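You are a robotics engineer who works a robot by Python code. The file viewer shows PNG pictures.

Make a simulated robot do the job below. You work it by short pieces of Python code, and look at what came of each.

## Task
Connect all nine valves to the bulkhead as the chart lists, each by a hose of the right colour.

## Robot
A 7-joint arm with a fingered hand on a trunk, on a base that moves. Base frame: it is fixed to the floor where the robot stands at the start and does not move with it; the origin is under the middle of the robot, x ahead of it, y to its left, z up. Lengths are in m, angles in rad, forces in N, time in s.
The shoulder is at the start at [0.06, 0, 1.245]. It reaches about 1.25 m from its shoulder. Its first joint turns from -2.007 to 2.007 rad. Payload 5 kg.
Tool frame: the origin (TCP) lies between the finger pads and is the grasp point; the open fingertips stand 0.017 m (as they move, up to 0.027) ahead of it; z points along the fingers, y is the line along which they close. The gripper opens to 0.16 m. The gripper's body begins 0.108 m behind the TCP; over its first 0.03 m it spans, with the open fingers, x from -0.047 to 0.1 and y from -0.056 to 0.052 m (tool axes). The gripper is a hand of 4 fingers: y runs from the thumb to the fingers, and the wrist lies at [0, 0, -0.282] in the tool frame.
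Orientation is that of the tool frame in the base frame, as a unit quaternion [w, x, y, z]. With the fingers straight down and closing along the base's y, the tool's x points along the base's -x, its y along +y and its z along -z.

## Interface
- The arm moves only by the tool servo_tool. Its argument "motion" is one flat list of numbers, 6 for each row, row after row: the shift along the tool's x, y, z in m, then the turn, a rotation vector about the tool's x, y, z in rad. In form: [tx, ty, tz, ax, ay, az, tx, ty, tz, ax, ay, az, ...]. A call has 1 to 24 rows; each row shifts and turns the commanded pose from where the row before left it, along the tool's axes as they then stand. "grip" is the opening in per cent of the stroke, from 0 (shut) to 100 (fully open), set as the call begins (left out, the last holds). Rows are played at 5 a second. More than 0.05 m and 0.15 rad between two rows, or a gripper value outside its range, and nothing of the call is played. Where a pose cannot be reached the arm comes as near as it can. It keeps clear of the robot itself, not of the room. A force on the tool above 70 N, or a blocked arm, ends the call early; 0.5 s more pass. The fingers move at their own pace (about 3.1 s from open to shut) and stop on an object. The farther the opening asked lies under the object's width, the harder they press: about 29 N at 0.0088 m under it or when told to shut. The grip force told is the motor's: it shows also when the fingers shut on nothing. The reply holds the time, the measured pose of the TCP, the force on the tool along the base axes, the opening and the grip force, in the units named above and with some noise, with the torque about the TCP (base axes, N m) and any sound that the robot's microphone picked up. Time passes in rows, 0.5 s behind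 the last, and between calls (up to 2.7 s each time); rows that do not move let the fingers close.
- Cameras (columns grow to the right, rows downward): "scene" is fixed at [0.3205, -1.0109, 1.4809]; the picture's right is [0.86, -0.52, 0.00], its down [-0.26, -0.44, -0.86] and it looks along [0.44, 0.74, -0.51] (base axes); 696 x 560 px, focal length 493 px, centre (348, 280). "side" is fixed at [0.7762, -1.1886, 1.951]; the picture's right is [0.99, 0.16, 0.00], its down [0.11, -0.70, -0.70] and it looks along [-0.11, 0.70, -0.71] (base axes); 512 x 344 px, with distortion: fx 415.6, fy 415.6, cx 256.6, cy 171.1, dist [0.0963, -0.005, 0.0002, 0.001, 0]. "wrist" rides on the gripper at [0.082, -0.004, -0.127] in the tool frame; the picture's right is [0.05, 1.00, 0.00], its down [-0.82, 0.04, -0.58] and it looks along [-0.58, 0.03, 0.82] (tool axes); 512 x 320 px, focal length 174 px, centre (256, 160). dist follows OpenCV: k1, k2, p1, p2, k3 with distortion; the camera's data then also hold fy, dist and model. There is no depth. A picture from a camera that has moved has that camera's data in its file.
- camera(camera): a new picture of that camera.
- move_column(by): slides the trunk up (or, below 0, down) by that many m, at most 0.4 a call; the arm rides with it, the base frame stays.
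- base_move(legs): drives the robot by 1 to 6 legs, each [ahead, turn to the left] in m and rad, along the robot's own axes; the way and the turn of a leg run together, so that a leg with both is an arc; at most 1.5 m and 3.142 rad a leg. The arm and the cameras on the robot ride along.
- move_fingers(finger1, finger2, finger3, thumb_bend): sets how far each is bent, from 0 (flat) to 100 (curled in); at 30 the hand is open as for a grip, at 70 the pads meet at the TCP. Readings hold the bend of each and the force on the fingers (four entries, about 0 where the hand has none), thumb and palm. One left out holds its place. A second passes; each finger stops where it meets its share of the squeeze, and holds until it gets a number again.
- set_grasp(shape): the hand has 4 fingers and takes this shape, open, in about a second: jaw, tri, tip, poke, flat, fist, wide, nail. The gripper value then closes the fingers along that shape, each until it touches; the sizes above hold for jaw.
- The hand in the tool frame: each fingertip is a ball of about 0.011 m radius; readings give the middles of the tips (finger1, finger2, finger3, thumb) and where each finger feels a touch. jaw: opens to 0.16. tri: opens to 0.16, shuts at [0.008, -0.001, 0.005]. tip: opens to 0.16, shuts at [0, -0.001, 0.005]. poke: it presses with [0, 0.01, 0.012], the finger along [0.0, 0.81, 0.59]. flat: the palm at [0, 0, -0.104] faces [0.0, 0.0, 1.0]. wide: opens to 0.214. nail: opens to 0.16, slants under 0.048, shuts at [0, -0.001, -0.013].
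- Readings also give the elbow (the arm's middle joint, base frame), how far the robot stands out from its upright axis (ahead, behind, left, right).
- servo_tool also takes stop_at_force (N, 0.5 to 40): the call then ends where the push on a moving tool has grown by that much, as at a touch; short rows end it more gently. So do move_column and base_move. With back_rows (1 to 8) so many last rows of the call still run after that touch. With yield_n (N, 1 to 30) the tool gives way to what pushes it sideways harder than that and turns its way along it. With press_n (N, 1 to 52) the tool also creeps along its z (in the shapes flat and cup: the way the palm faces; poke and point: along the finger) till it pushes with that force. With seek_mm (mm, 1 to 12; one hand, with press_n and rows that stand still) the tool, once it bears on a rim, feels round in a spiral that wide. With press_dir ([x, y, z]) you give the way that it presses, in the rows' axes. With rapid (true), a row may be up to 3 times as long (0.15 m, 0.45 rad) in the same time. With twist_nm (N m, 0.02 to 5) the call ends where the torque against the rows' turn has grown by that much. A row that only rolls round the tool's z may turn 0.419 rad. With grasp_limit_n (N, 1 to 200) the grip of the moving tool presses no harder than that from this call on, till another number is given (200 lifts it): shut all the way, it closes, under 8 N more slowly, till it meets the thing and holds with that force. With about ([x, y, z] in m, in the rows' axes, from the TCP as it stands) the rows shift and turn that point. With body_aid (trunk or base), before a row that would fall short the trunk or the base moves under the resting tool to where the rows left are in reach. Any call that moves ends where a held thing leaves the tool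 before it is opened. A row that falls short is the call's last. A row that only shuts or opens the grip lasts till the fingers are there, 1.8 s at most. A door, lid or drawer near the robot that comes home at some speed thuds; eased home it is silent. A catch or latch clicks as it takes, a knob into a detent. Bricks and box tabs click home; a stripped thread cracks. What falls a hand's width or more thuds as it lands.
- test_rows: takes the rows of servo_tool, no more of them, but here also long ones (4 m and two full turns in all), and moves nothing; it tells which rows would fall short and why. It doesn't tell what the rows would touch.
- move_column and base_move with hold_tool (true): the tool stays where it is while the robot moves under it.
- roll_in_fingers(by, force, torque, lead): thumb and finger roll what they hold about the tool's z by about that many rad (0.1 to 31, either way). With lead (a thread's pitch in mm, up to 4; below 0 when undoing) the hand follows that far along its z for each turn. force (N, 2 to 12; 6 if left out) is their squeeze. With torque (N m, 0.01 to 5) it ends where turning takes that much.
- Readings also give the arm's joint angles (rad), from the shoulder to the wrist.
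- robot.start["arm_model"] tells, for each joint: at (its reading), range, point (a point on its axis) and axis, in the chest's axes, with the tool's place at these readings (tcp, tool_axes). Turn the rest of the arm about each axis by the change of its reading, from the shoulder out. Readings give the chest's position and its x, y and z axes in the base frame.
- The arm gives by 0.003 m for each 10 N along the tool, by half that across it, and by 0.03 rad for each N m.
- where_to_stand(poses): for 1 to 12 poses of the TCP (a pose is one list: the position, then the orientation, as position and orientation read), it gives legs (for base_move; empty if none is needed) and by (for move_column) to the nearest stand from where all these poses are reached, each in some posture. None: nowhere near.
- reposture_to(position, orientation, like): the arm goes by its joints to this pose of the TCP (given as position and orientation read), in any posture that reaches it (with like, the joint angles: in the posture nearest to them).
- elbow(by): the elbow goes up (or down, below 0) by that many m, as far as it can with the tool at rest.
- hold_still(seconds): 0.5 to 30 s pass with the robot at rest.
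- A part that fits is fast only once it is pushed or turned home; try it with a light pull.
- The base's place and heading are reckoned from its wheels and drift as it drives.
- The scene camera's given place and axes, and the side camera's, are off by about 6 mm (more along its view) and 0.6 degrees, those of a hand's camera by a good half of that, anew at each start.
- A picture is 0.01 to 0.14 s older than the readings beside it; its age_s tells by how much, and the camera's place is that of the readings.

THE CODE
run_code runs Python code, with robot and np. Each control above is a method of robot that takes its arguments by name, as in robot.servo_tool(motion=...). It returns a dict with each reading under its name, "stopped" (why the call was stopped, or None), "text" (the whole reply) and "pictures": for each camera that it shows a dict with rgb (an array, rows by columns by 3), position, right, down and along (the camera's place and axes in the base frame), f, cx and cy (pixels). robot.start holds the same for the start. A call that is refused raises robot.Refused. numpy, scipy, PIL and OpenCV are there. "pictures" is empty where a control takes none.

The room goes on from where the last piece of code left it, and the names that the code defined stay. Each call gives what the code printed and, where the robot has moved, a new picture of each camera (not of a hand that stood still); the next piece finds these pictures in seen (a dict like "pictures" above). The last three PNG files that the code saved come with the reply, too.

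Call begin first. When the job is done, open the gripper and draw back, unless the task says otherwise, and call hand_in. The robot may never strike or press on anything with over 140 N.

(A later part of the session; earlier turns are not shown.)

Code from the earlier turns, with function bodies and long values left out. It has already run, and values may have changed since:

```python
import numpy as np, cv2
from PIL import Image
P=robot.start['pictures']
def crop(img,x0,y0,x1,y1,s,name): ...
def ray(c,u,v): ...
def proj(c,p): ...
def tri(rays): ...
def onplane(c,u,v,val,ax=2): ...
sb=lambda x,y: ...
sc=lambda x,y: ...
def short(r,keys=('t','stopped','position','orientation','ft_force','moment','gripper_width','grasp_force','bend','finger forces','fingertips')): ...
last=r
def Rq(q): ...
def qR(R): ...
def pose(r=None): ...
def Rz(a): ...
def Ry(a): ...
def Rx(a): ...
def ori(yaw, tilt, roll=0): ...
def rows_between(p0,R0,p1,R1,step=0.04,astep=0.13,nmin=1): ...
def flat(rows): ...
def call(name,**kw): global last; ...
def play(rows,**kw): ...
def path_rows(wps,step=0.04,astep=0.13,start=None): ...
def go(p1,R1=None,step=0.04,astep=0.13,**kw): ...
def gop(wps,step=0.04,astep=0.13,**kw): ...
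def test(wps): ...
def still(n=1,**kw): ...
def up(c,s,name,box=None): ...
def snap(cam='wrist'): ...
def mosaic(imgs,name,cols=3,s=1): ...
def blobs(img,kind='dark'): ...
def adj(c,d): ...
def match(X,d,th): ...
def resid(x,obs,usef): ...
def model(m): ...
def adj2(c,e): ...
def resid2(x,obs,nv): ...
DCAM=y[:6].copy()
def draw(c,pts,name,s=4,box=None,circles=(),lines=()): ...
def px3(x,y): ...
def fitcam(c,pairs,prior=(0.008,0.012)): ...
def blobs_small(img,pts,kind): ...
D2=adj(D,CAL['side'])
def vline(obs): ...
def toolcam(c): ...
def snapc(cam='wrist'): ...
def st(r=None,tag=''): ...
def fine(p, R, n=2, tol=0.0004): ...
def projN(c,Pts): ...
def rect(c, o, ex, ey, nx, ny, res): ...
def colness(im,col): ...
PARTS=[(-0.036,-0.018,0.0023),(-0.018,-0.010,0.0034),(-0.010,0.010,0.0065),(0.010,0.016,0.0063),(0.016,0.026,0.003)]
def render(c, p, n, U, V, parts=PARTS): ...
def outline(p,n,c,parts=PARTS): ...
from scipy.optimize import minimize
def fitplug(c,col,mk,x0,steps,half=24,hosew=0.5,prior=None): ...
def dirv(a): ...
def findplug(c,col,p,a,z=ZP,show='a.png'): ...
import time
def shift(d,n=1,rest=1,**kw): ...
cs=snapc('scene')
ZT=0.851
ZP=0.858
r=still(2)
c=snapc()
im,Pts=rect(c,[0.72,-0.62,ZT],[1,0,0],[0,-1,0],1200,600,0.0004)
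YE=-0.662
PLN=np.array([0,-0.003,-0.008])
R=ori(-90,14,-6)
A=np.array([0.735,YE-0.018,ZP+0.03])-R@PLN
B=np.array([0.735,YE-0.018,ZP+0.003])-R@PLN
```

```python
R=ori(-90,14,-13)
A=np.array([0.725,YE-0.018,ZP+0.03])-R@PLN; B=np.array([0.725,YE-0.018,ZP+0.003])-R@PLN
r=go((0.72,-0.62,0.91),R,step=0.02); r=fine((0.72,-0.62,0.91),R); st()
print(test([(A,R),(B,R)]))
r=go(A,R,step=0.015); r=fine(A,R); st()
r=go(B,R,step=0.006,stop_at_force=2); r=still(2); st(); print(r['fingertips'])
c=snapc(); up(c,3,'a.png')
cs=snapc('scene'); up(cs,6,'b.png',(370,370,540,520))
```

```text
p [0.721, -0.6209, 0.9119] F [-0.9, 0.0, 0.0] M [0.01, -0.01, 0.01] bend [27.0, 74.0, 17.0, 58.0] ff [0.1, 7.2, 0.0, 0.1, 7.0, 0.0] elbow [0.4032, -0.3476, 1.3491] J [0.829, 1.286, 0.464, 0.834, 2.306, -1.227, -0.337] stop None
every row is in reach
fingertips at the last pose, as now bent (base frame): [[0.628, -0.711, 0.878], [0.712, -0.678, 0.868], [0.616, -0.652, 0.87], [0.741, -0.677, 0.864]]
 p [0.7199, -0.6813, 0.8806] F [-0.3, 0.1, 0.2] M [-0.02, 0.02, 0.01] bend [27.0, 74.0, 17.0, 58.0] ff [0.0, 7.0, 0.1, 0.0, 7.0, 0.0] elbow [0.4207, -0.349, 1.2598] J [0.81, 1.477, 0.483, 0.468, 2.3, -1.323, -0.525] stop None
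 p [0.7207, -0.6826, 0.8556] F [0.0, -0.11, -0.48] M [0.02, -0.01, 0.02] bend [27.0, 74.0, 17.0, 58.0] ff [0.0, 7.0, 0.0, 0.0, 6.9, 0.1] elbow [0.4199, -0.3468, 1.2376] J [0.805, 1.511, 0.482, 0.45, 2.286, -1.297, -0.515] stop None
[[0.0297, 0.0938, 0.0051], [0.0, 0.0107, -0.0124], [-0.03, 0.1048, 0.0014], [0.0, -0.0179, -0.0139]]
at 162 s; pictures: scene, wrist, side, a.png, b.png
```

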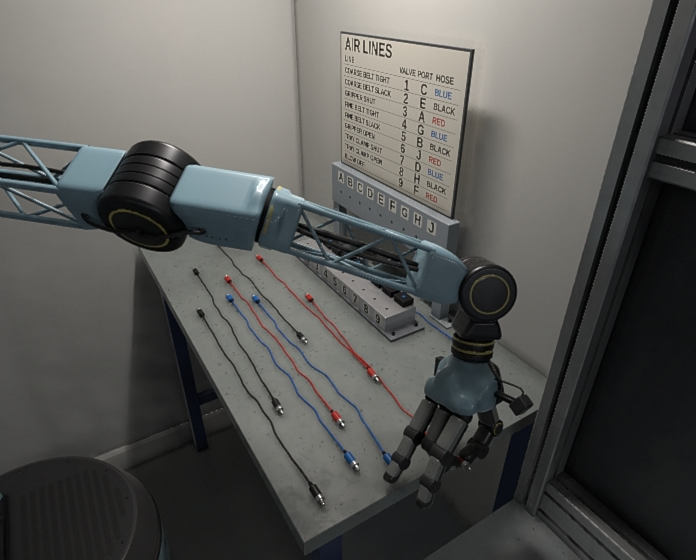

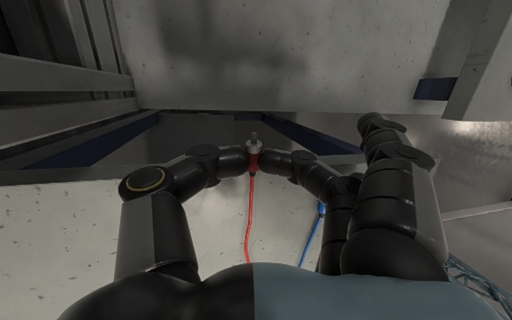

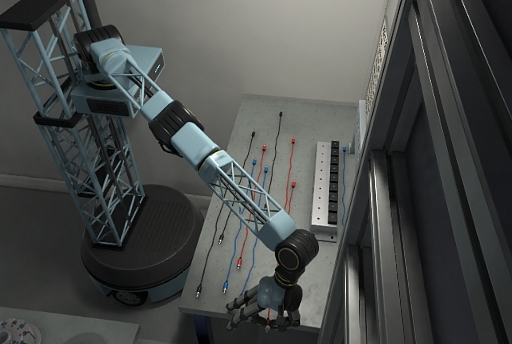

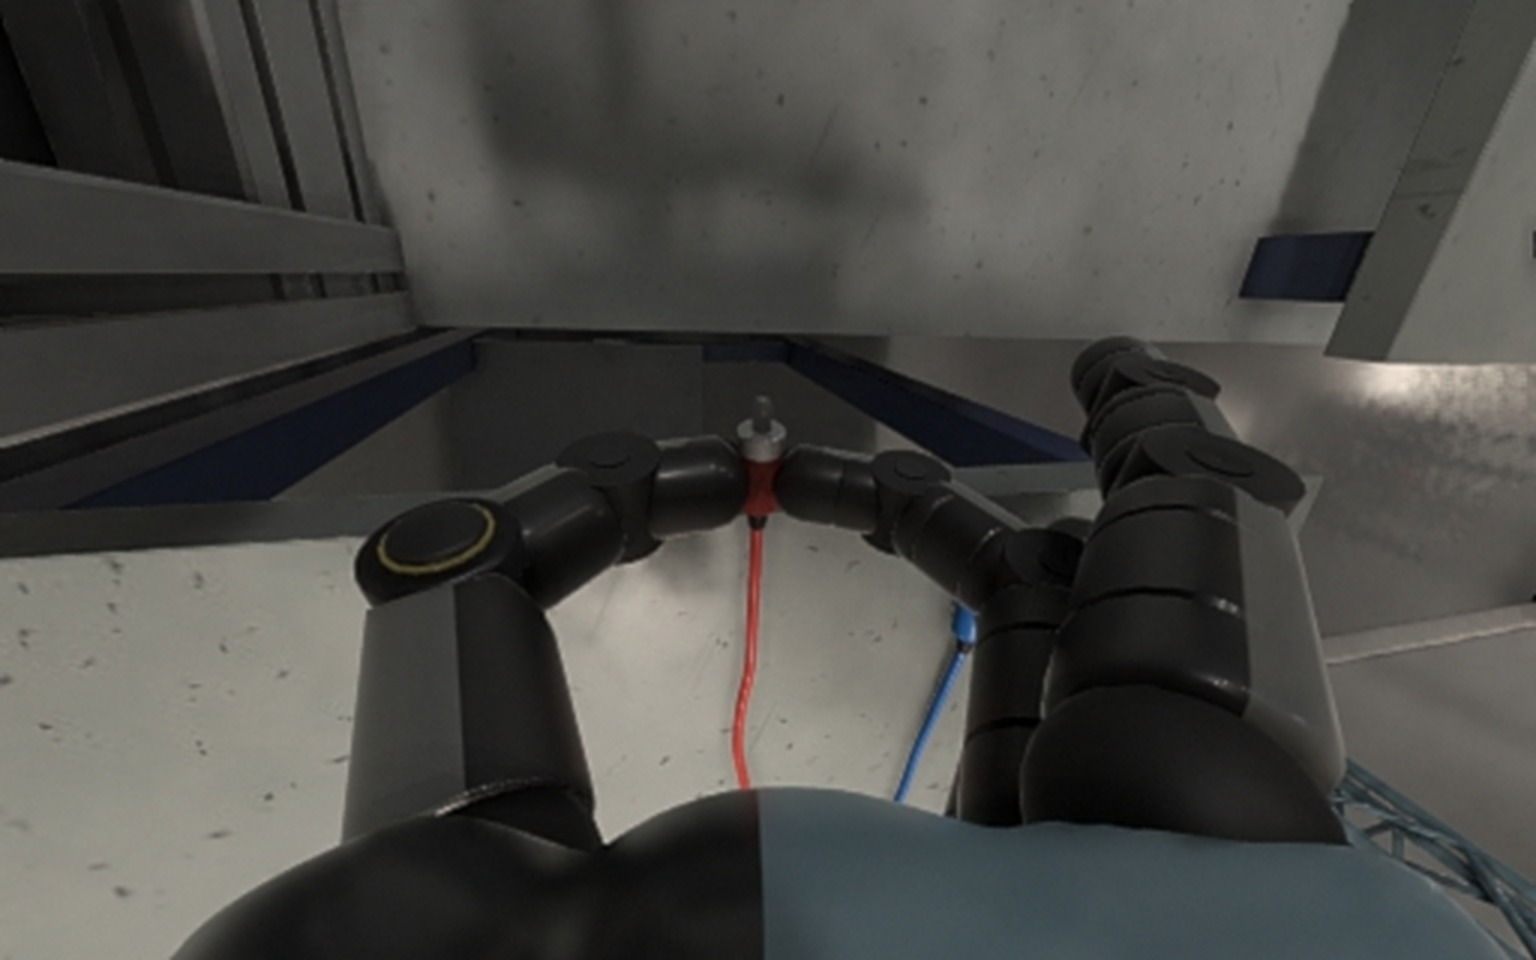

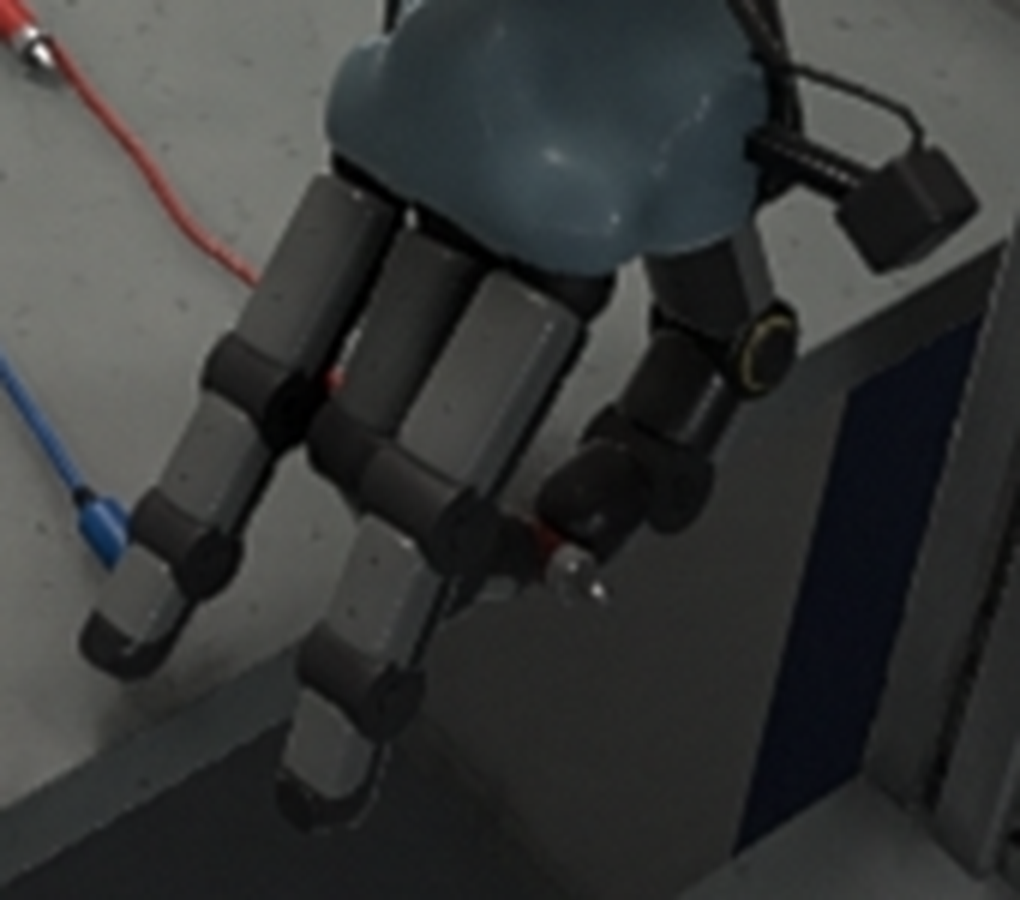

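```python
r=still(5,grip=15); st()
c1=snapc()
r=shift([0,0.005,0.05],n=5); st()
r=call('set_grasp',shape='tip'); 
R=ori(-90,45,-8)
r=go((0.725,-0.665,0.92),R,grip=20); r=still(8); st(); print(r['fingertips'])
c=snapc(); up(c,3,'a.png'); up(c1,3,'c.png')
cs=snapc('scene'); up(cs,6,'b.png',(370,370,540,520))
```

```text
p [0.7208, -0.6826, 0.8556] F [-0.14, 0.17, -0.05] M [0.0, 0.02, 0.0] bend [1.0, 70.0, 6.0, 54.0] ff [0.0, 0.0, 0.0, 0.0, 0.0, 0.0] elbow [0.4199, -0.3468, 1.2376] J [0.805, 1.511, 0.482, 0.45, 2.286, -1.297, -0.515] stop None
 p [0.7208, -0.6787, 0.9042] F [0.8, -1.2, -0.3] M [0.02, 0.0, 0.0] bend [1.0, 70.0, 5.0, 54.0] ff [0.1, 0.0, 0.0, 0.0, 0.0, 0.0] elbow [0.4158, -0.3508, 1.286] J [0.827, 1.415, 0.496, 0.557, 2.281, -1.309, -0.487] stop None
 p [0.7249, -0.6635, 0.9206] F [0.16, 0.04, 0.04] M [0.0, -0.01, -0.02] bend [2.0, 62.0, 1.0, 61.0] ff [0.0, 0.0, 0.0, 0.1, 0.0, 0.0] elbow [0.4366, -0.2849, 1.4082] J [0.661, 1.155, 0.131, 1.194, 1.864, -0.84, 0.251] stop None
[[0.0299, 0.1255, -0.0151], [0.0001, 0.0264, 0.0058], [-0.0308, 0.1244, -0.0151], [0.0001, -0.0292, 0.0035]]
at 170 s; pictures: scene, wrist, side, a.png, c.png, b.png
```

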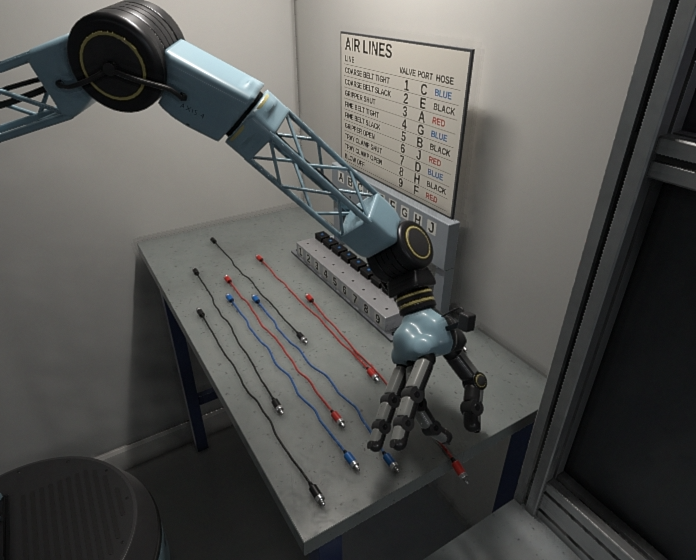

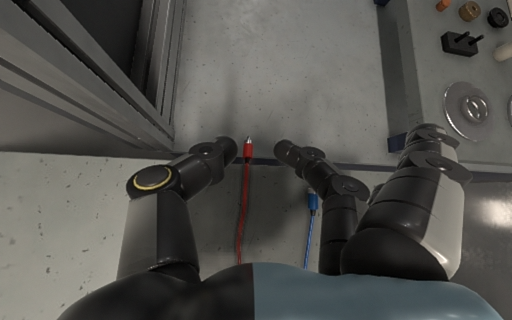

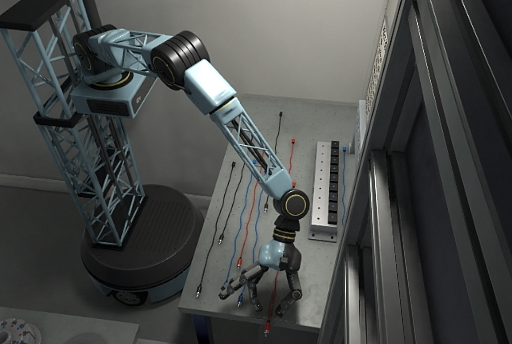

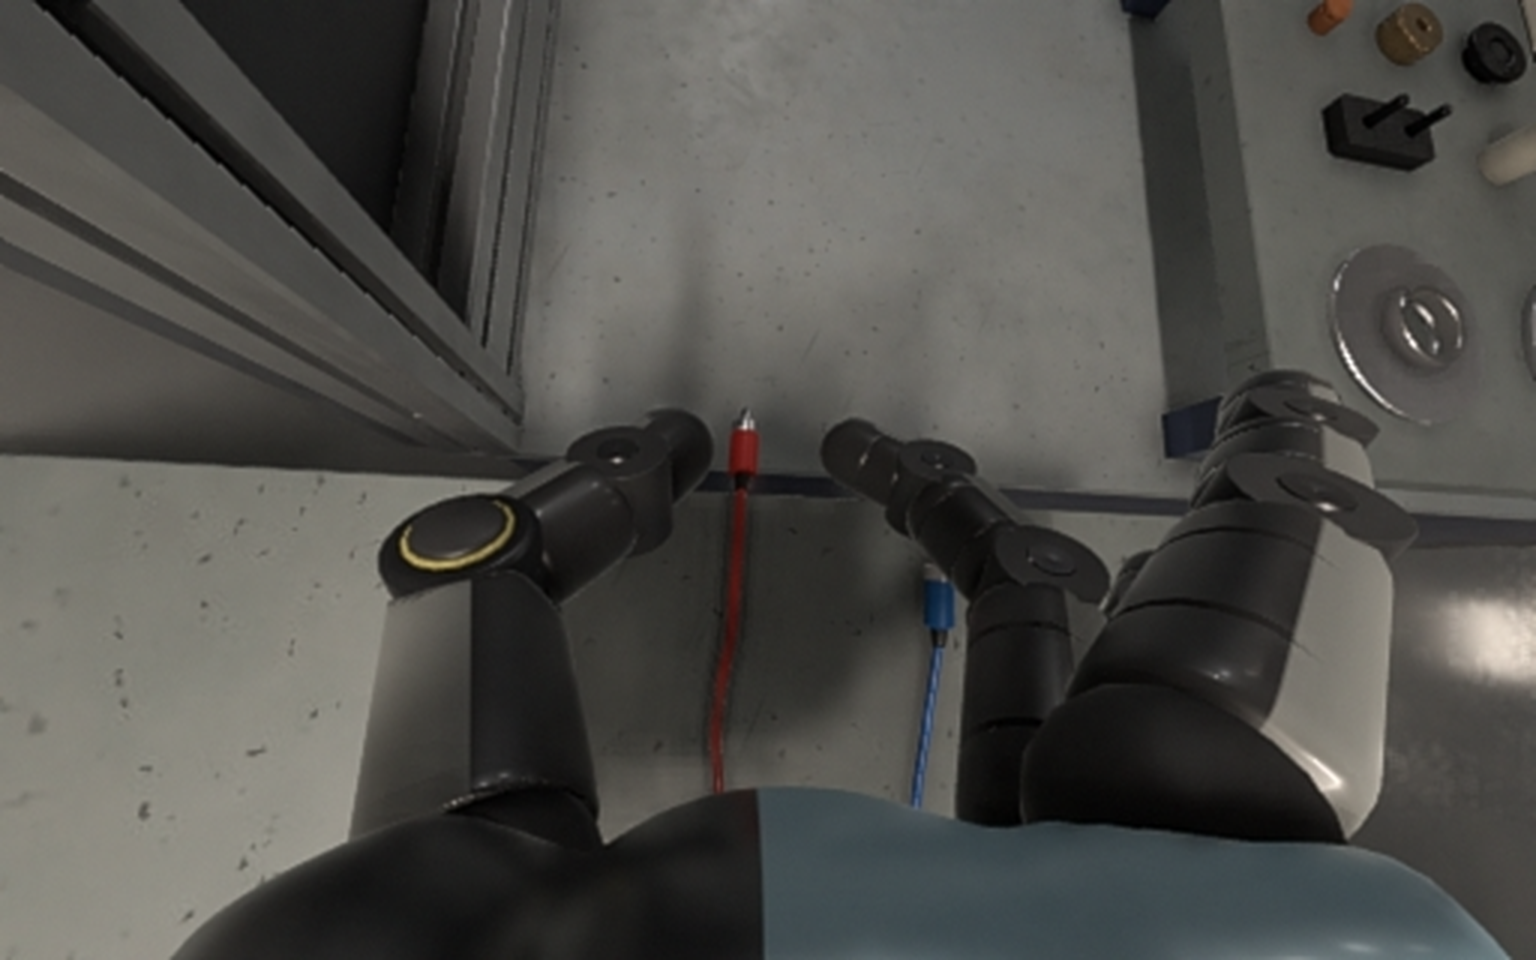

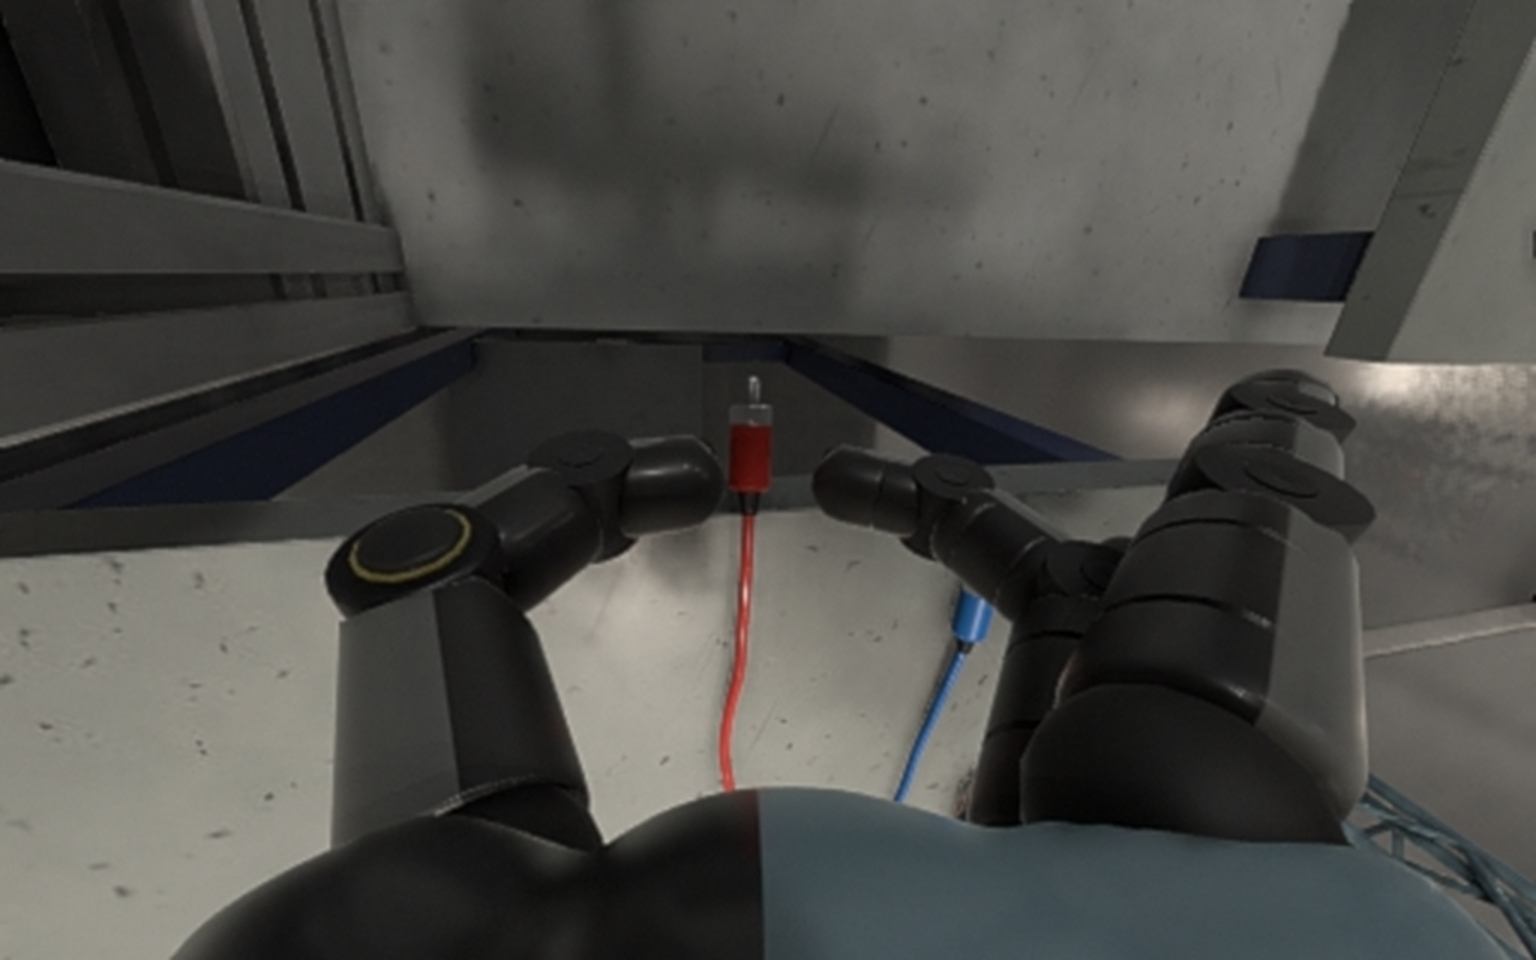

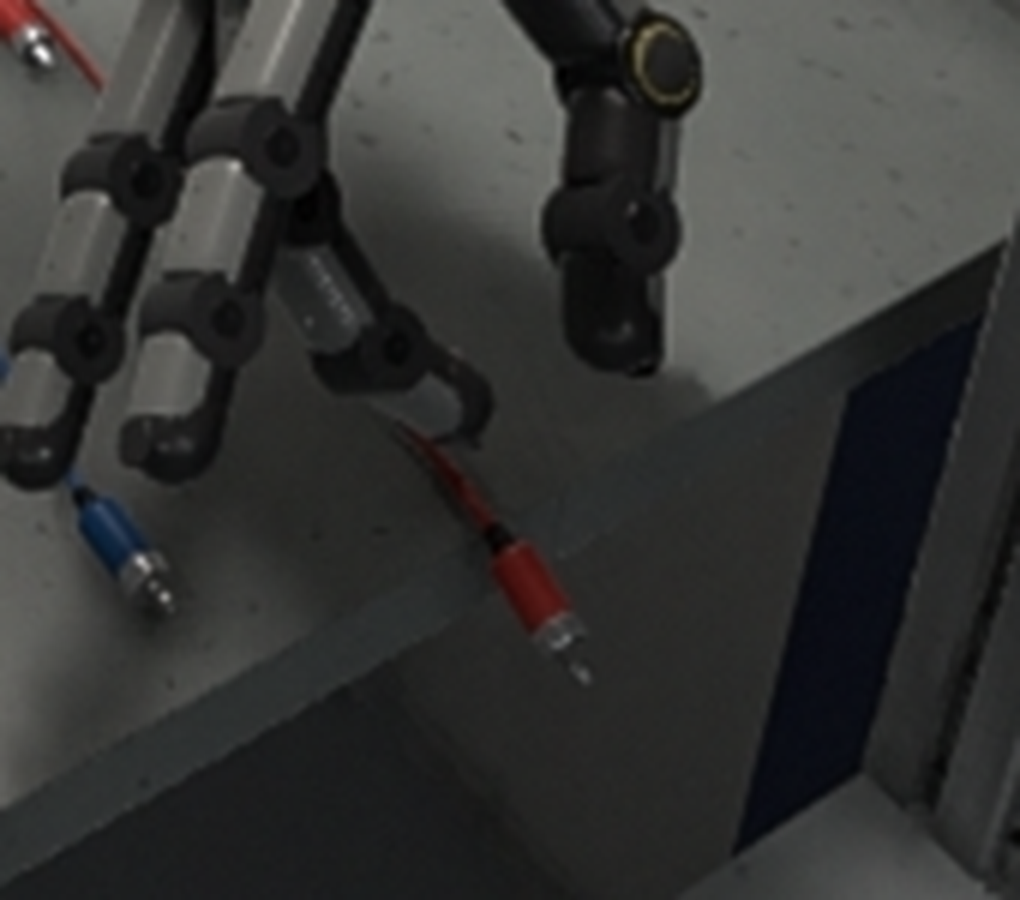

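```python
def dir3(a,e): return np.array([np.cos(np.radians(a))*np.cos(np.radians(e)),np.sin(np.radians(a))*np.cos(np.radians(e)),np.sin(np.radians(e))])
def mkcost(c,col,p,n,half=None,hosew=0.5,parts=PARTS):
    half=half or int(c['f']*0.034/np.linalg.norm(p-c['position']))
    u=projN(c,p-0.004*n); iu,iv=int(u[0]),int(u[1]); ss=3
    x0_,x1_,y0_,y1_=max(iu-half,0),min(iu+half,c['rgb'].shape[1]),max(iv-half,0),min(iv+half,c['rgb'].shape[0])
    obs=colness(c['rgb'][y0_:y1_,x0_:x1_],col)
    U,V=np.meshgrid(x0_+(np.arange((x1_-x0_)*ss)+.5)/ss-.5,y0_+(np.arange((y1_-y0_)*ss)+.5)/ss-.5)
    val=np.array([hosew,1 if col=='k' else 0,1,0.15 if col=='k' else 0,0.15 if col=='k' else 0,0])
    def cost(p,n):
        m=val[render(c,p,n,U,V,parts)].astype(np.float32)
        m=cv2.GaussianBlur(cv2.resize(m,(x1_-x0_,y1_-y0_),interpolation=cv2.INTER_AREA),(0,0),0.6)
        return ((m-obs)**2).sum()-(obs**2).sum()
    return cost
def nm(cost,x0,steps,scs=(1.5,0.6,0.3),maxfev=300):
    k=len(x0); z=np.zeros(k); x0=np.array(x0,float); steps=np.array(steps,float)
    for sc_ in scs:
        s=minimize(lambda z:cost(x0+z*steps),z,method='Nelder-Mead',options=dict(initial_simplex=np.vstack([z,z+sc_*np.eye(k)]),xatol=0.03,fatol=0.03,maxfev=maxfev)); z=s.x
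    return x0+z*steps,s.fun
def showplug(cs_,p,n,name='a.png',extra=()):
    ims=[]
    for c in cs_:
        h=int(c['f']*0.045/np.linalg.norm(p-c['position'])); u=projN(c,p).astype(int)
        H,W=c['rgb'].shape[:2]; x0=int(np.clip(u[0]-h,0,W-2*h)); y0=int(np.clip(u[1]-h,0,H-2*h))
        im=draw(c,list(extra),None,520/(2*h),(x0,y0,x0+2*h,y0+2*h),lines=outline(p,n,c)); ims.append(cv2.resize(im,(520,520)))
    Image.fromarray(np.hstack(ims)).save(name)
def fit5(cs_,col,p,a,e,show='a.png'):
    costs=[mkcost(c,col,np.array(p),dir3(a,e)) for c in cs_]
    x,f=nm(lambda x:sum(k(x[:3],dir3(x[3],x[4])) for k in costs),[*p,a,e],[.002,.002,.002,5,6])
    if show: showplug(cs_,x[:3],dir3(x[3],x[4]),show)
    return x,f
p0,_=tri([ray(c,*px3(744,452)),ray(c1,*px3(750,457))]); print(p0)
t0=time.time(); x,f=fit5([c,c1,cs],'r',p0,-90,-15); print(x,f,time.time()-t0)
print(fit5([c,c1],'r',p0,-90,-15,show=None))
# other bench: corner seen in two wrist views
print(tri([ray(c1,*px3(1387,360)),ray(c,*px3(1290,487))]), tri([ray(adj(P['wrist'],DCAM),191,71),ray(c1,*px3(1387,360))]), tri([ray(adj(P['wrist'],DCAM),191,71),ray(D2,139,321)]))
```

```text
[ 0.7242 -0.68    0.8497]
[  0.724   -0.6789   0.8481 -93.3146 -14.4241] -563.9778116134673 8.183517932891846
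(array([  0.724 ,  -0.6787,   0.8477, -93.825 , -17.1726]), np.float64(-456.32456476391235))
(array([ 0.3246, -0.702 ,  0.7794]), [0.0043991818098590785, 0.004399181809859058]) (array([ 0.3539, -0.7046,  0.7972]), [0.0020678339567301043, 0.0020678339567299403]) (array([ 0.3563, -0.6981,  0.8038]), [0.0038848246245745655, 0.0038848246245748183])
at 170 s; pictures: a.png
```

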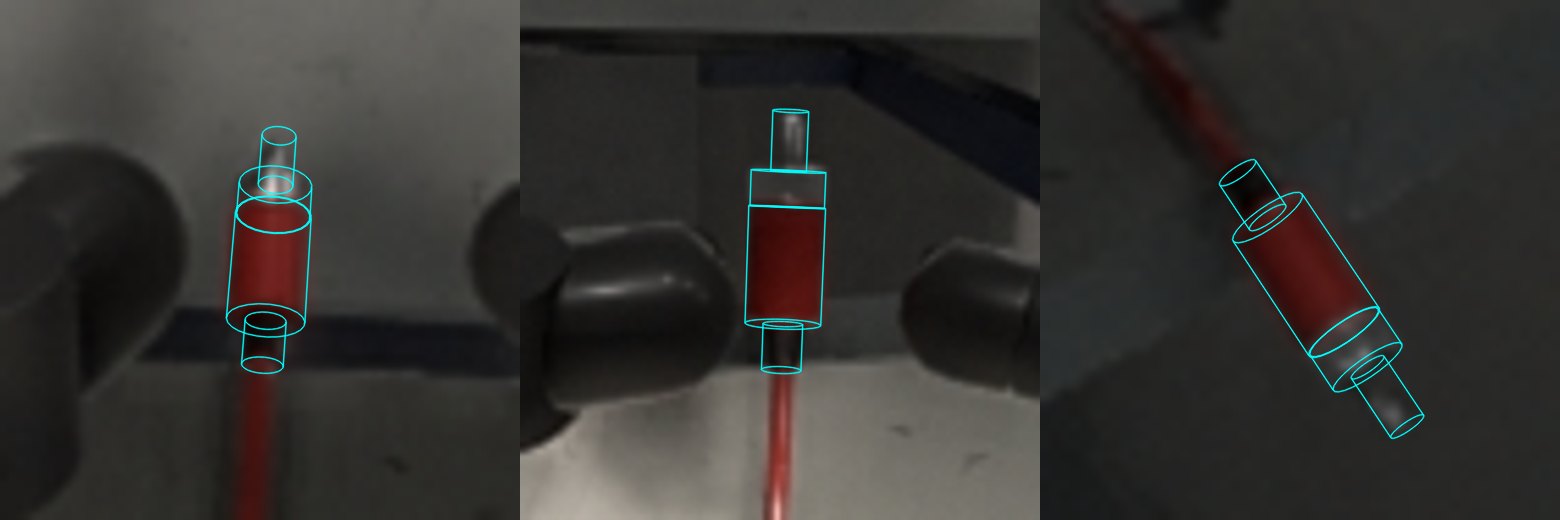

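```python
PT=np.array([0,-0.001,0.005])   # middle between the pinch balls, tip shape
def graspR(a,e,theta,roll):
    # hand for a plug pointing along azimuth a, elevation e; theta = angle of tool z toward the nipple; roll about the plug axis
    return Rz(a)@Ry(-e)@ori(0,theta,roll)
HAND={'f1':((0.03,0.125,-0.015),.011),'f3':((-0.03,0.125,-0.015),.011),'f3d':((-0.03,0.107,-0.036),.012),'f3p':((-0.03,0.08,-0.066),.014),
      'f1d':((0.03,0.107,-0.036),.012),'f1p':((0.03,0.08,-0.066),.014),
      'f2':((0,0.025,0.006),.011),'f2m':((0,0.033,-0.005),.011),'f2d':((0,0.041,-0.016),.013),'f2p':((0,0.053,-0.055),.015),
      'th':((0,-0.027,0.004),.013),'thm':((0,-0.033,-0.007),.013),'thd':((0,-0.038,-0.019),.014),'thp':((0,-0.06,-0.052),.019),
      'b1':((-0.04,-0.045,-0.118),.012),'b2':((-0.04,0.045,-0.118),.012),'b3':((0.04,-0.045,-0.118),.012),'b4':((0.04,0.045,-0.118),.012),'cam':((0.088,-0.004,-0.13),.022),'wr':((0,0,-0.282),.06)}
BOXES={'table':((0.464,-0.662,0.80),(1.02,0.385,ZT)),'block':((0.816,-0.347,ZT),(0.90,0.063,0.897)),'coil':((0.867,-0.34,0.897),(0.898,0.057,0.913)),
       'bulk':((0.9416,-0.368,0.984),(0.975,0.087,1.086)),'chart':((0.953,-0.366,1.08),(0.97,0.07,1.40)),'wall':((1.0,-2,0),(1.2,2,3)),'lwall':((-1,0.385,0),(1.2,1,3)),
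       'post':((0.84,-1.6,0),(1.0,-0.695,3)),'bench':((-0.5,-1.6,0.7),(0.36,-0.695,0.86))}
def clear(p,R,k=4):
    out=[]
    for n,(q,rad) in HAND.items():
        w=p+R@np.array(q)
        for b,(lo,hi) in BOXES.items():
            d=np.maximum(np.array(lo)-w,w-np.array(hi)); d=(np.linalg.norm(np.clip(d,0,None)) if d.max()>0 else d.max())-rad
            out.append((round(float(d),4),n,b))
    return sorted(out)[:k]
pl=np.array([0.724,-0.6788,0.8479]); a,e=-93.5,-16
for th,ro in ((35,-12),(45,-12),(55,-14)):
    R=graspR(a,e,th,ro); T=pl+0.0*dir3(a,e)-R@PT; print(th,clear(T,R))
R=graspR(a,e,38,-12); T=pl+0.001*dir3(a,e)-R@PT
print(test([(T-R[:,2]*0.03,R),(T,R)]))
r=go(T-R[:,2]*0.03,R,step=0.02,grip=17); r=fine(T-R[:,2]*0.03,R)
c2=snapc(); x,f=fit5([c,c1,c2],'r',pl,a,e); print(x)
pl=x[:3]; T=pl+0.001*dir3(a,e)-R@PT
r=go(T,R,step=0.006,stop_at_force=2.5); r=fine(T,R,n=1); st(); print(pose()[0]-T)
c3=snapc(); showplug([c3],pl,dir3(x[3],x[4]),'b.png')
```

```text
35 [(0.0001, 'thm', 'table'), (0.001, 'thd', 'table'), (0.0035, 'th', 'table'), (0.0061, 'f2', 'table')]
45 [(-0.0025, 'thd', 'table'), (-0.0018, 'thm', 'table'), (0.0034, 'th', 'table'), (0.0061, 'f2m', 'table')]
55 [(-0.0073, 'thd', 'table'), (-0.0039, 'thm', 'table'), (0.003, 'th', 'table'), (0.0055, 'f2m', 'table')]
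every row is in reach
fingertips at the last pose, as now bent (base frame): [[0.606, -0.699, 0.903], [0.697, -0.68, 0.853], [0.602, -0.644, 0.881], [0.751, -0.68, 0.843]]
[  0.7239  -0.6787   0.8474 -93.395  -13.9935]
 p [0.7229, -0.6774, 0.8516] F [0.1, -3.3, 1.9] M [0.03, -0.05, -0.12] bend [2.0, 63.0, 2.0, 64.0] ff [0.0, 0.0, 0.0, 0.1, 3.4, 0.1] elbow [0.4132, -0.3491, 1.2936] J [0.817, 1.393, 0.41, 0.742, 2.196, -1.103, -0.314] stop None
[-0.0009  0.0004 -0.0003]
at 175 s; pictures: scene, wrist, side, a.png, b.png
```

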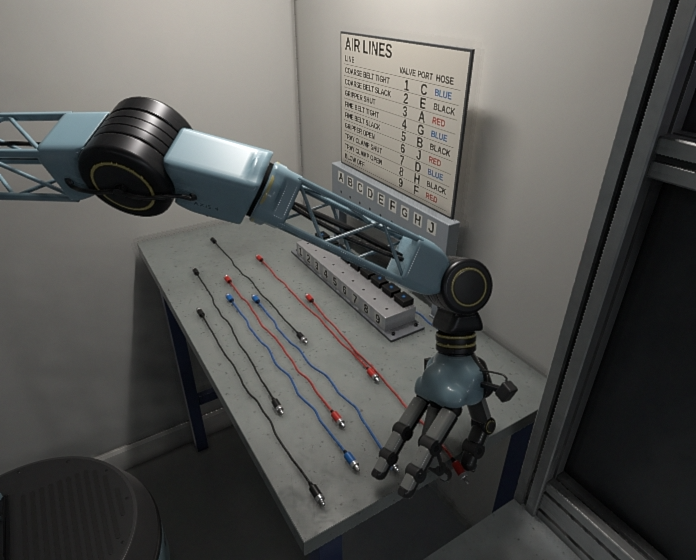

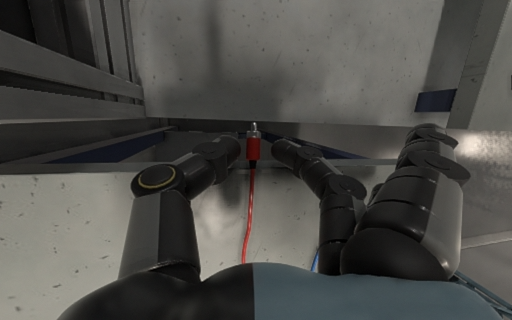

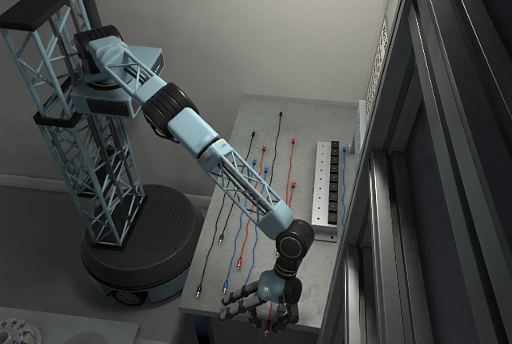

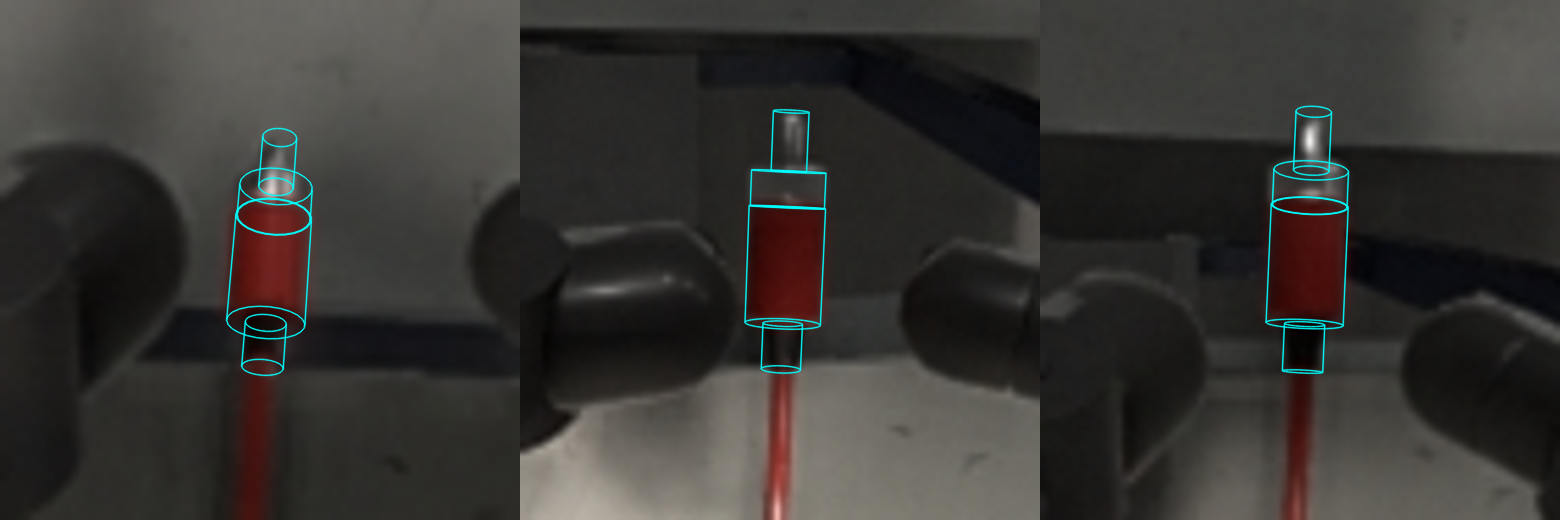

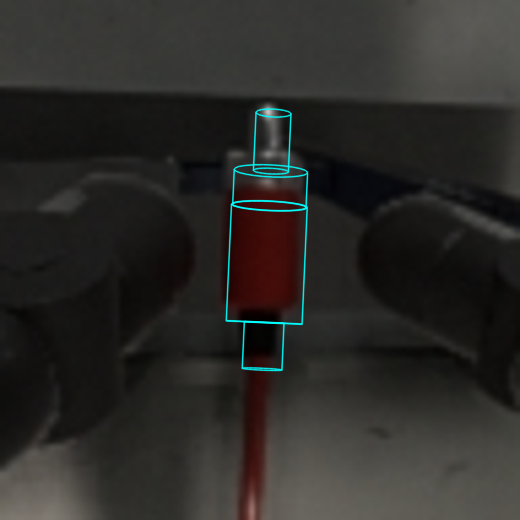

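```python
r=shift([0,-0.002,0.0005]); st()
r=still(8,grip=0,grasp_limit_n=12); print(r['text'])
c4=snapc(); draw(c4,[],'a.png',8,(190,100,330,200))
r=shift([0,-0.004,0.02],n=3,rest=2); st(); print(r['fingertips'],r['touch'])
r=still(10,grasp_limit_n=200); st(); print(r['fingertips'],r['touch'],r['grasp_force'])
c5=snapc(); draw(c5,[],'b.png',8,(190,100,330,200))
```

```text
p [0.7218, -0.6784, 0.852] F [0.4, -0.3, 0.9] M [0.04, -0.03, 0.01] bend [2.0, 63.0, 2.0, 64.0] ff [0.0, 0.0, 0.0, 0.0, 1.0, 0.1] elbow [0.4147, -0.356, 1.2972] J [0.817, 1.395, 0.41, 0.738, 2.196, -1.105, -0.319] stop None
t: 178.0
position: [0.7219, -0.6793, 0.8526]
orientation: [0.204, 0.705, -0.676, 0.06]
ft_force: [-0.7, 0.4, 1.4]
mean force: [-0.02, -0.08, 0.32]
moment: [0.08, 0.12, -0.02]
gripper_width: 0.0086
grasp_force: 12.2
shape: tip
bend: [26.0, 68.0, 24.0, 68.0]
finger forces: [0.0, 10.7, 1.7, 0.1, 10.8, 0.1]
fingertips: [[0.0298, 0.0959, 0.0042], [-0.0002, 0.015, 0.0057], [-0.0298, 0.0982, 0.0024], [-0.0002, -0.015, 0.0036]]
touch: [-, [-0.0003, 0.0071, 0.0056], [-0.0342, 0.0964, 0.0107], [0.0002, -0.0047, 0.004]]
joint angles: [0.815, 1.396, 0.41, 0.733, 2.196, -1.11, -0.325]
elbow: [0.4144, -0.3499, 1.2941]
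joints allow a turn about the tool's z of: [3.491, -2.618]
trunk travel left (down, up): [-0.599, 0.391]
robot x, y, heading: [-0.0006, -0.0038, -0.002]
stands out: [0.837, 0.31, 0.35, 0.723]
chest position: [0.0004, -0.0013, 1.2456]
chest axes: [[1.0, 0.0, 0.0], [0.0, 1.0, 0.0001], [0.0, -0.0001, 1.0]]
 p [0.7224, -0.6816, 0.8716] F [-0.04, 0.43, 0.25] M [0.02, -0.03, 0.05] bend [26.0, 68.0, 26.0, 68.0] ff [0.1, 10.7, 0.1, 0.0, 10.7, 0.0] elbow [0.4102, -0.3512, 1.3059] J [0.824, 1.372, 0.419, 0.742, 2.197, -1.122, -0.332] stop None
[[0.0299, 0.0952, 0.0053], [-0.0002, 0.015, 0.0057], [-0.0298, 0.0949, 0.0052], [-0.0002, -0.015, 0.0036]] [None, [-0.0001, 0.0082, 0.0064], None, [0.0002, -0.0053, 0.0043]]
 p [0.7225, -0.6817, 0.8714] F [-0.01, 0.11, -0.05] M [-0.01, 0.03, 0.01] bend [26.0, 68.0, 27.0, 68.0] ff [0.1, 25.5, 0.0, 0.1, 25.6, 0.0] elbow [0.4102, -0.3512, 1.3059] J [0.824, 1.372, 0.419, 0.742, 2.197, -1.122, -0.332] stop None
[[0.0299, 0.0952, 0.0053], [-0.0003, 0.0132, 0.0061], [-0.0298, 0.0949, 0.0052], [0.0003, -0.0142, 0.0025]] [None, [0.0002, 0.0071, 0.005], None, [-0.0001, -0.0054, 0.0035]] 28.8
at 181 s; pictures: scene, wrist, side, a.png, b.png
```

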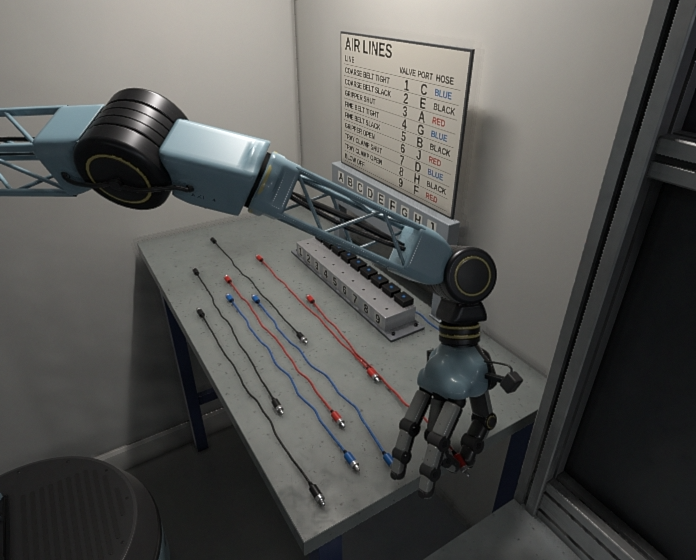

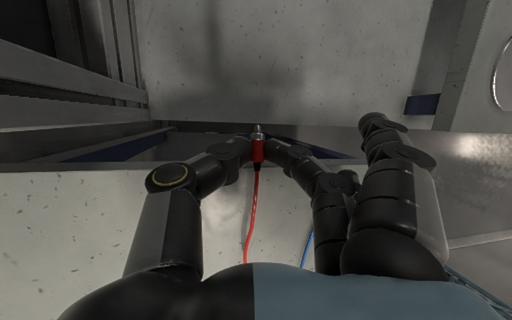

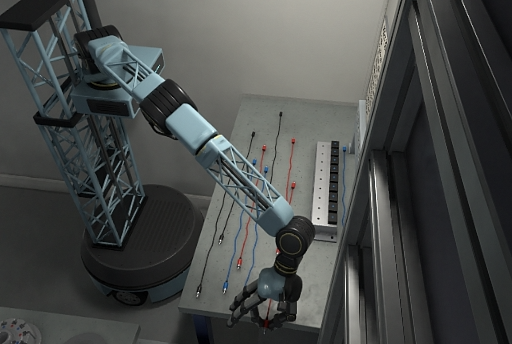

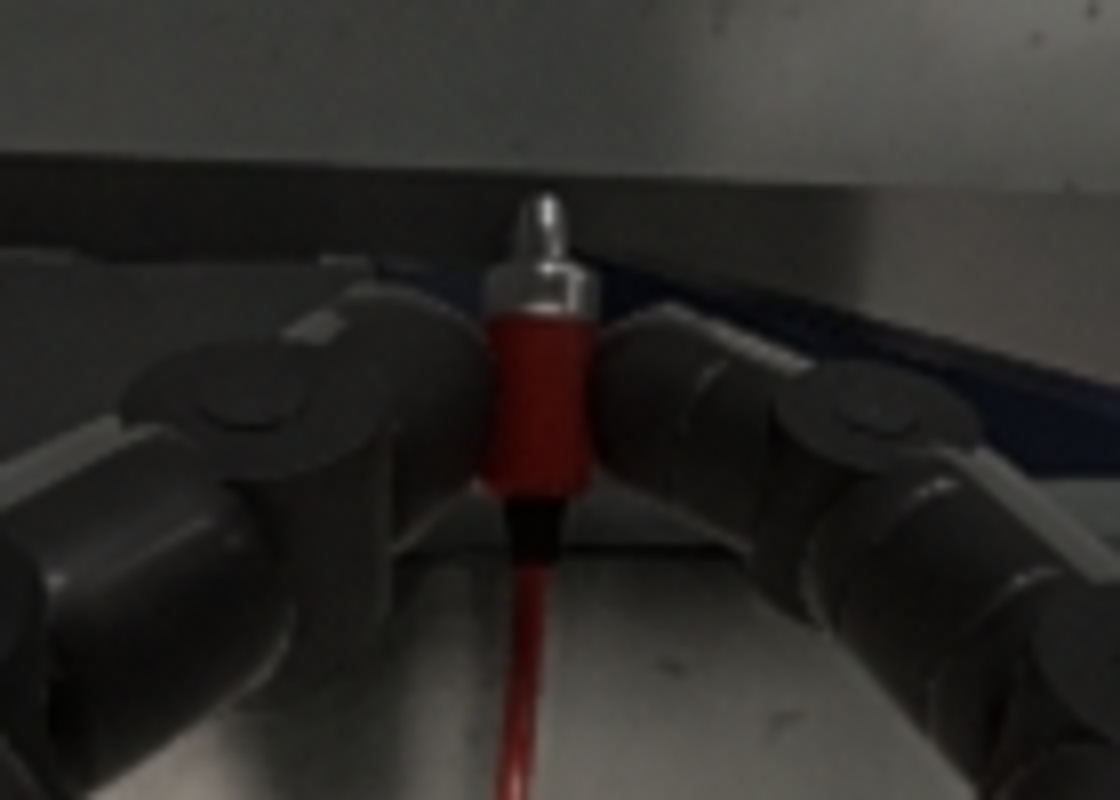

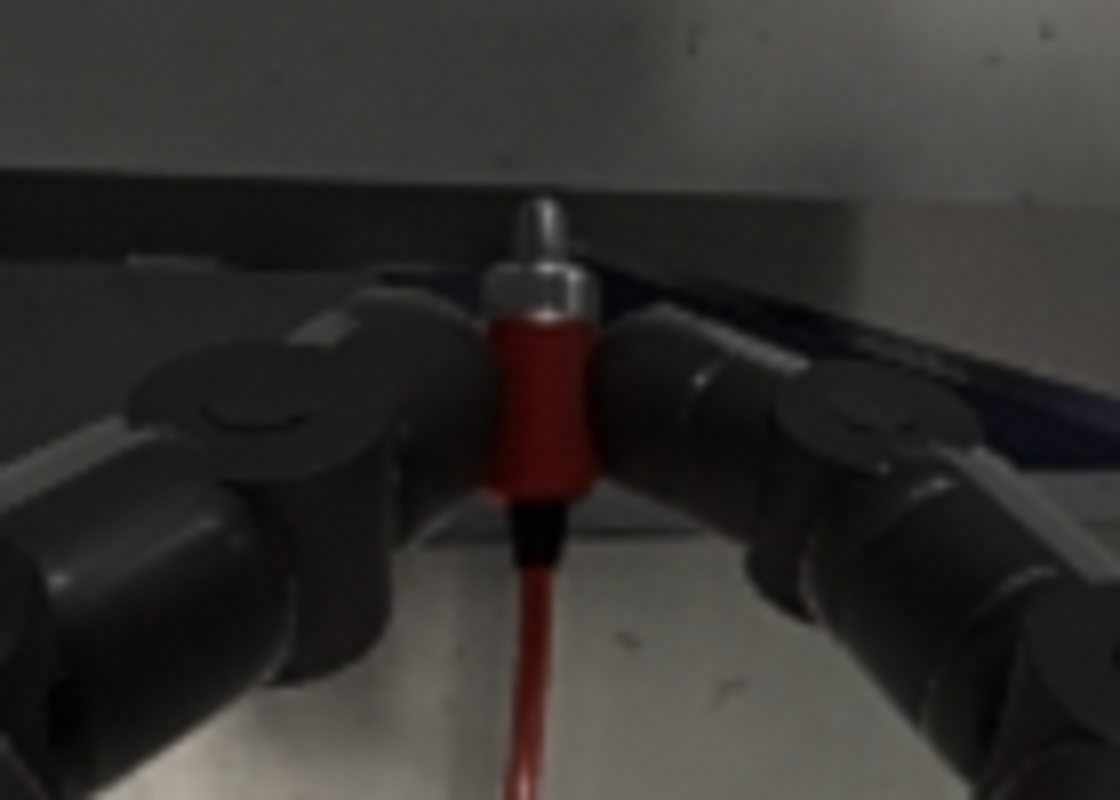

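```python
r=call('move_fingers',finger1=0,finger3=0); st(); print(r['fingertips'],r['touch'],r['grasp_force'],r['shape'])
for i in range(3):
    r=still(8); st(); print(r['fingertips'],r['touch'],r['grasp_force'])
c6=snapc(); draw(c6,[],'b.png',8,(190,100,330,200))
```

```text
p [0.7225, -0.6817, 0.8714] F [-0.04, 0.15, 0.03] M [-0.02, 0.0, 0.02] bend [3.0, 68.0, 4.0, 68.0] ff [0.1, 25.6, 0.1, 0.1, 25.7, 0.0] elbow [0.4102, -0.3512, 1.3059] J [0.824, 1.372, 0.419, 0.742, 2.197, -1.122, -0.332] stop None
[[0.0302, 0.1221, -0.0124], [-0.0003, 0.0132, 0.0061], [-0.0307, 0.1211, -0.0115], [0.0003, -0.0142, 0.0025]] [None, [-0.0002, 0.0068, 0.0042], None, [-0.0002, -0.0049, 0.0041]] 25.1 fingers
 p [0.7225, -0.6817, 0.8713] F [-0.02, 0.13, -0.02] M [0.02, 0.02, -0.02] bend [5.0, 68.0, 1.0, 68.0] ff [0.1, 25.6, 0.0, 0.0, 25.7, 0.1] elbow [0.4102, -0.3512, 1.3059] J [0.824, 1.372, 0.419, 0.742, 2.197, -1.122, -0.332] stop None
[[0.0288, 0.1203, -0.01], [-0.0003, 0.0132, 0.0061], [-0.0305, 0.1244, -0.0139], [0.0003, -0.0142, 0.0025]] [None, [0.0, 0.0078, 0.0051], None, [-0.0001, -0.0051, 0.005]] 25.7
 p [0.7225, -0.6817, 0.8714] F [-0.12, 0.22, -0.23] M [0.0, -0.01, -0.01] bend [5.0, 68.0, 1.0, 68.0] ff [0.0, 25.6, 0.0, 0.2, 25.5, 0.0] elbow [0.4102, -0.3512, 1.3059] J [0.824, 1.372, 0.419, 0.742, 2.197, -1.122, -0.332] stop None
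[[0.0288, 0.1203, -0.01], [-0.0003, 0.0132, 0.0061], [-0.0305, 0.1244, -0.0139], [0.0003, -0.0142, 0.0025]] [None, [0.001, 0.0076, 0.0047], None, [0.0006, -0.0045, 0.0038]] 26.0
 p [0.7225, -0.6817, 0.8713] F [0.05, 0.08, -0.09] M [0.0, -0.01, 0.01] bend [5.0, 68.0, 1.0, 68.0] ff [0.0, 25.6, 0.1, 0.0, 25.6, 0.0] elbow [0.4102, -0.3512, 1.3059] J [0.824, 1.372, 0.419, 0.742, 2.197, -1.122, -0.332] stop None
[[0.0288, 0.1203, -0.01], [-0.0003, 0.0132, 0.0061], [-0.0305, 0.1244, -0.0139], [0.0003, -0.0142, 0.0025]] [None, [-0.0006, 0.0073, 0.0047], None, [0.0, -0.0052, 0.0045]] 25.4
at 187 s; pictures: scene, wrist, side, b.png
```

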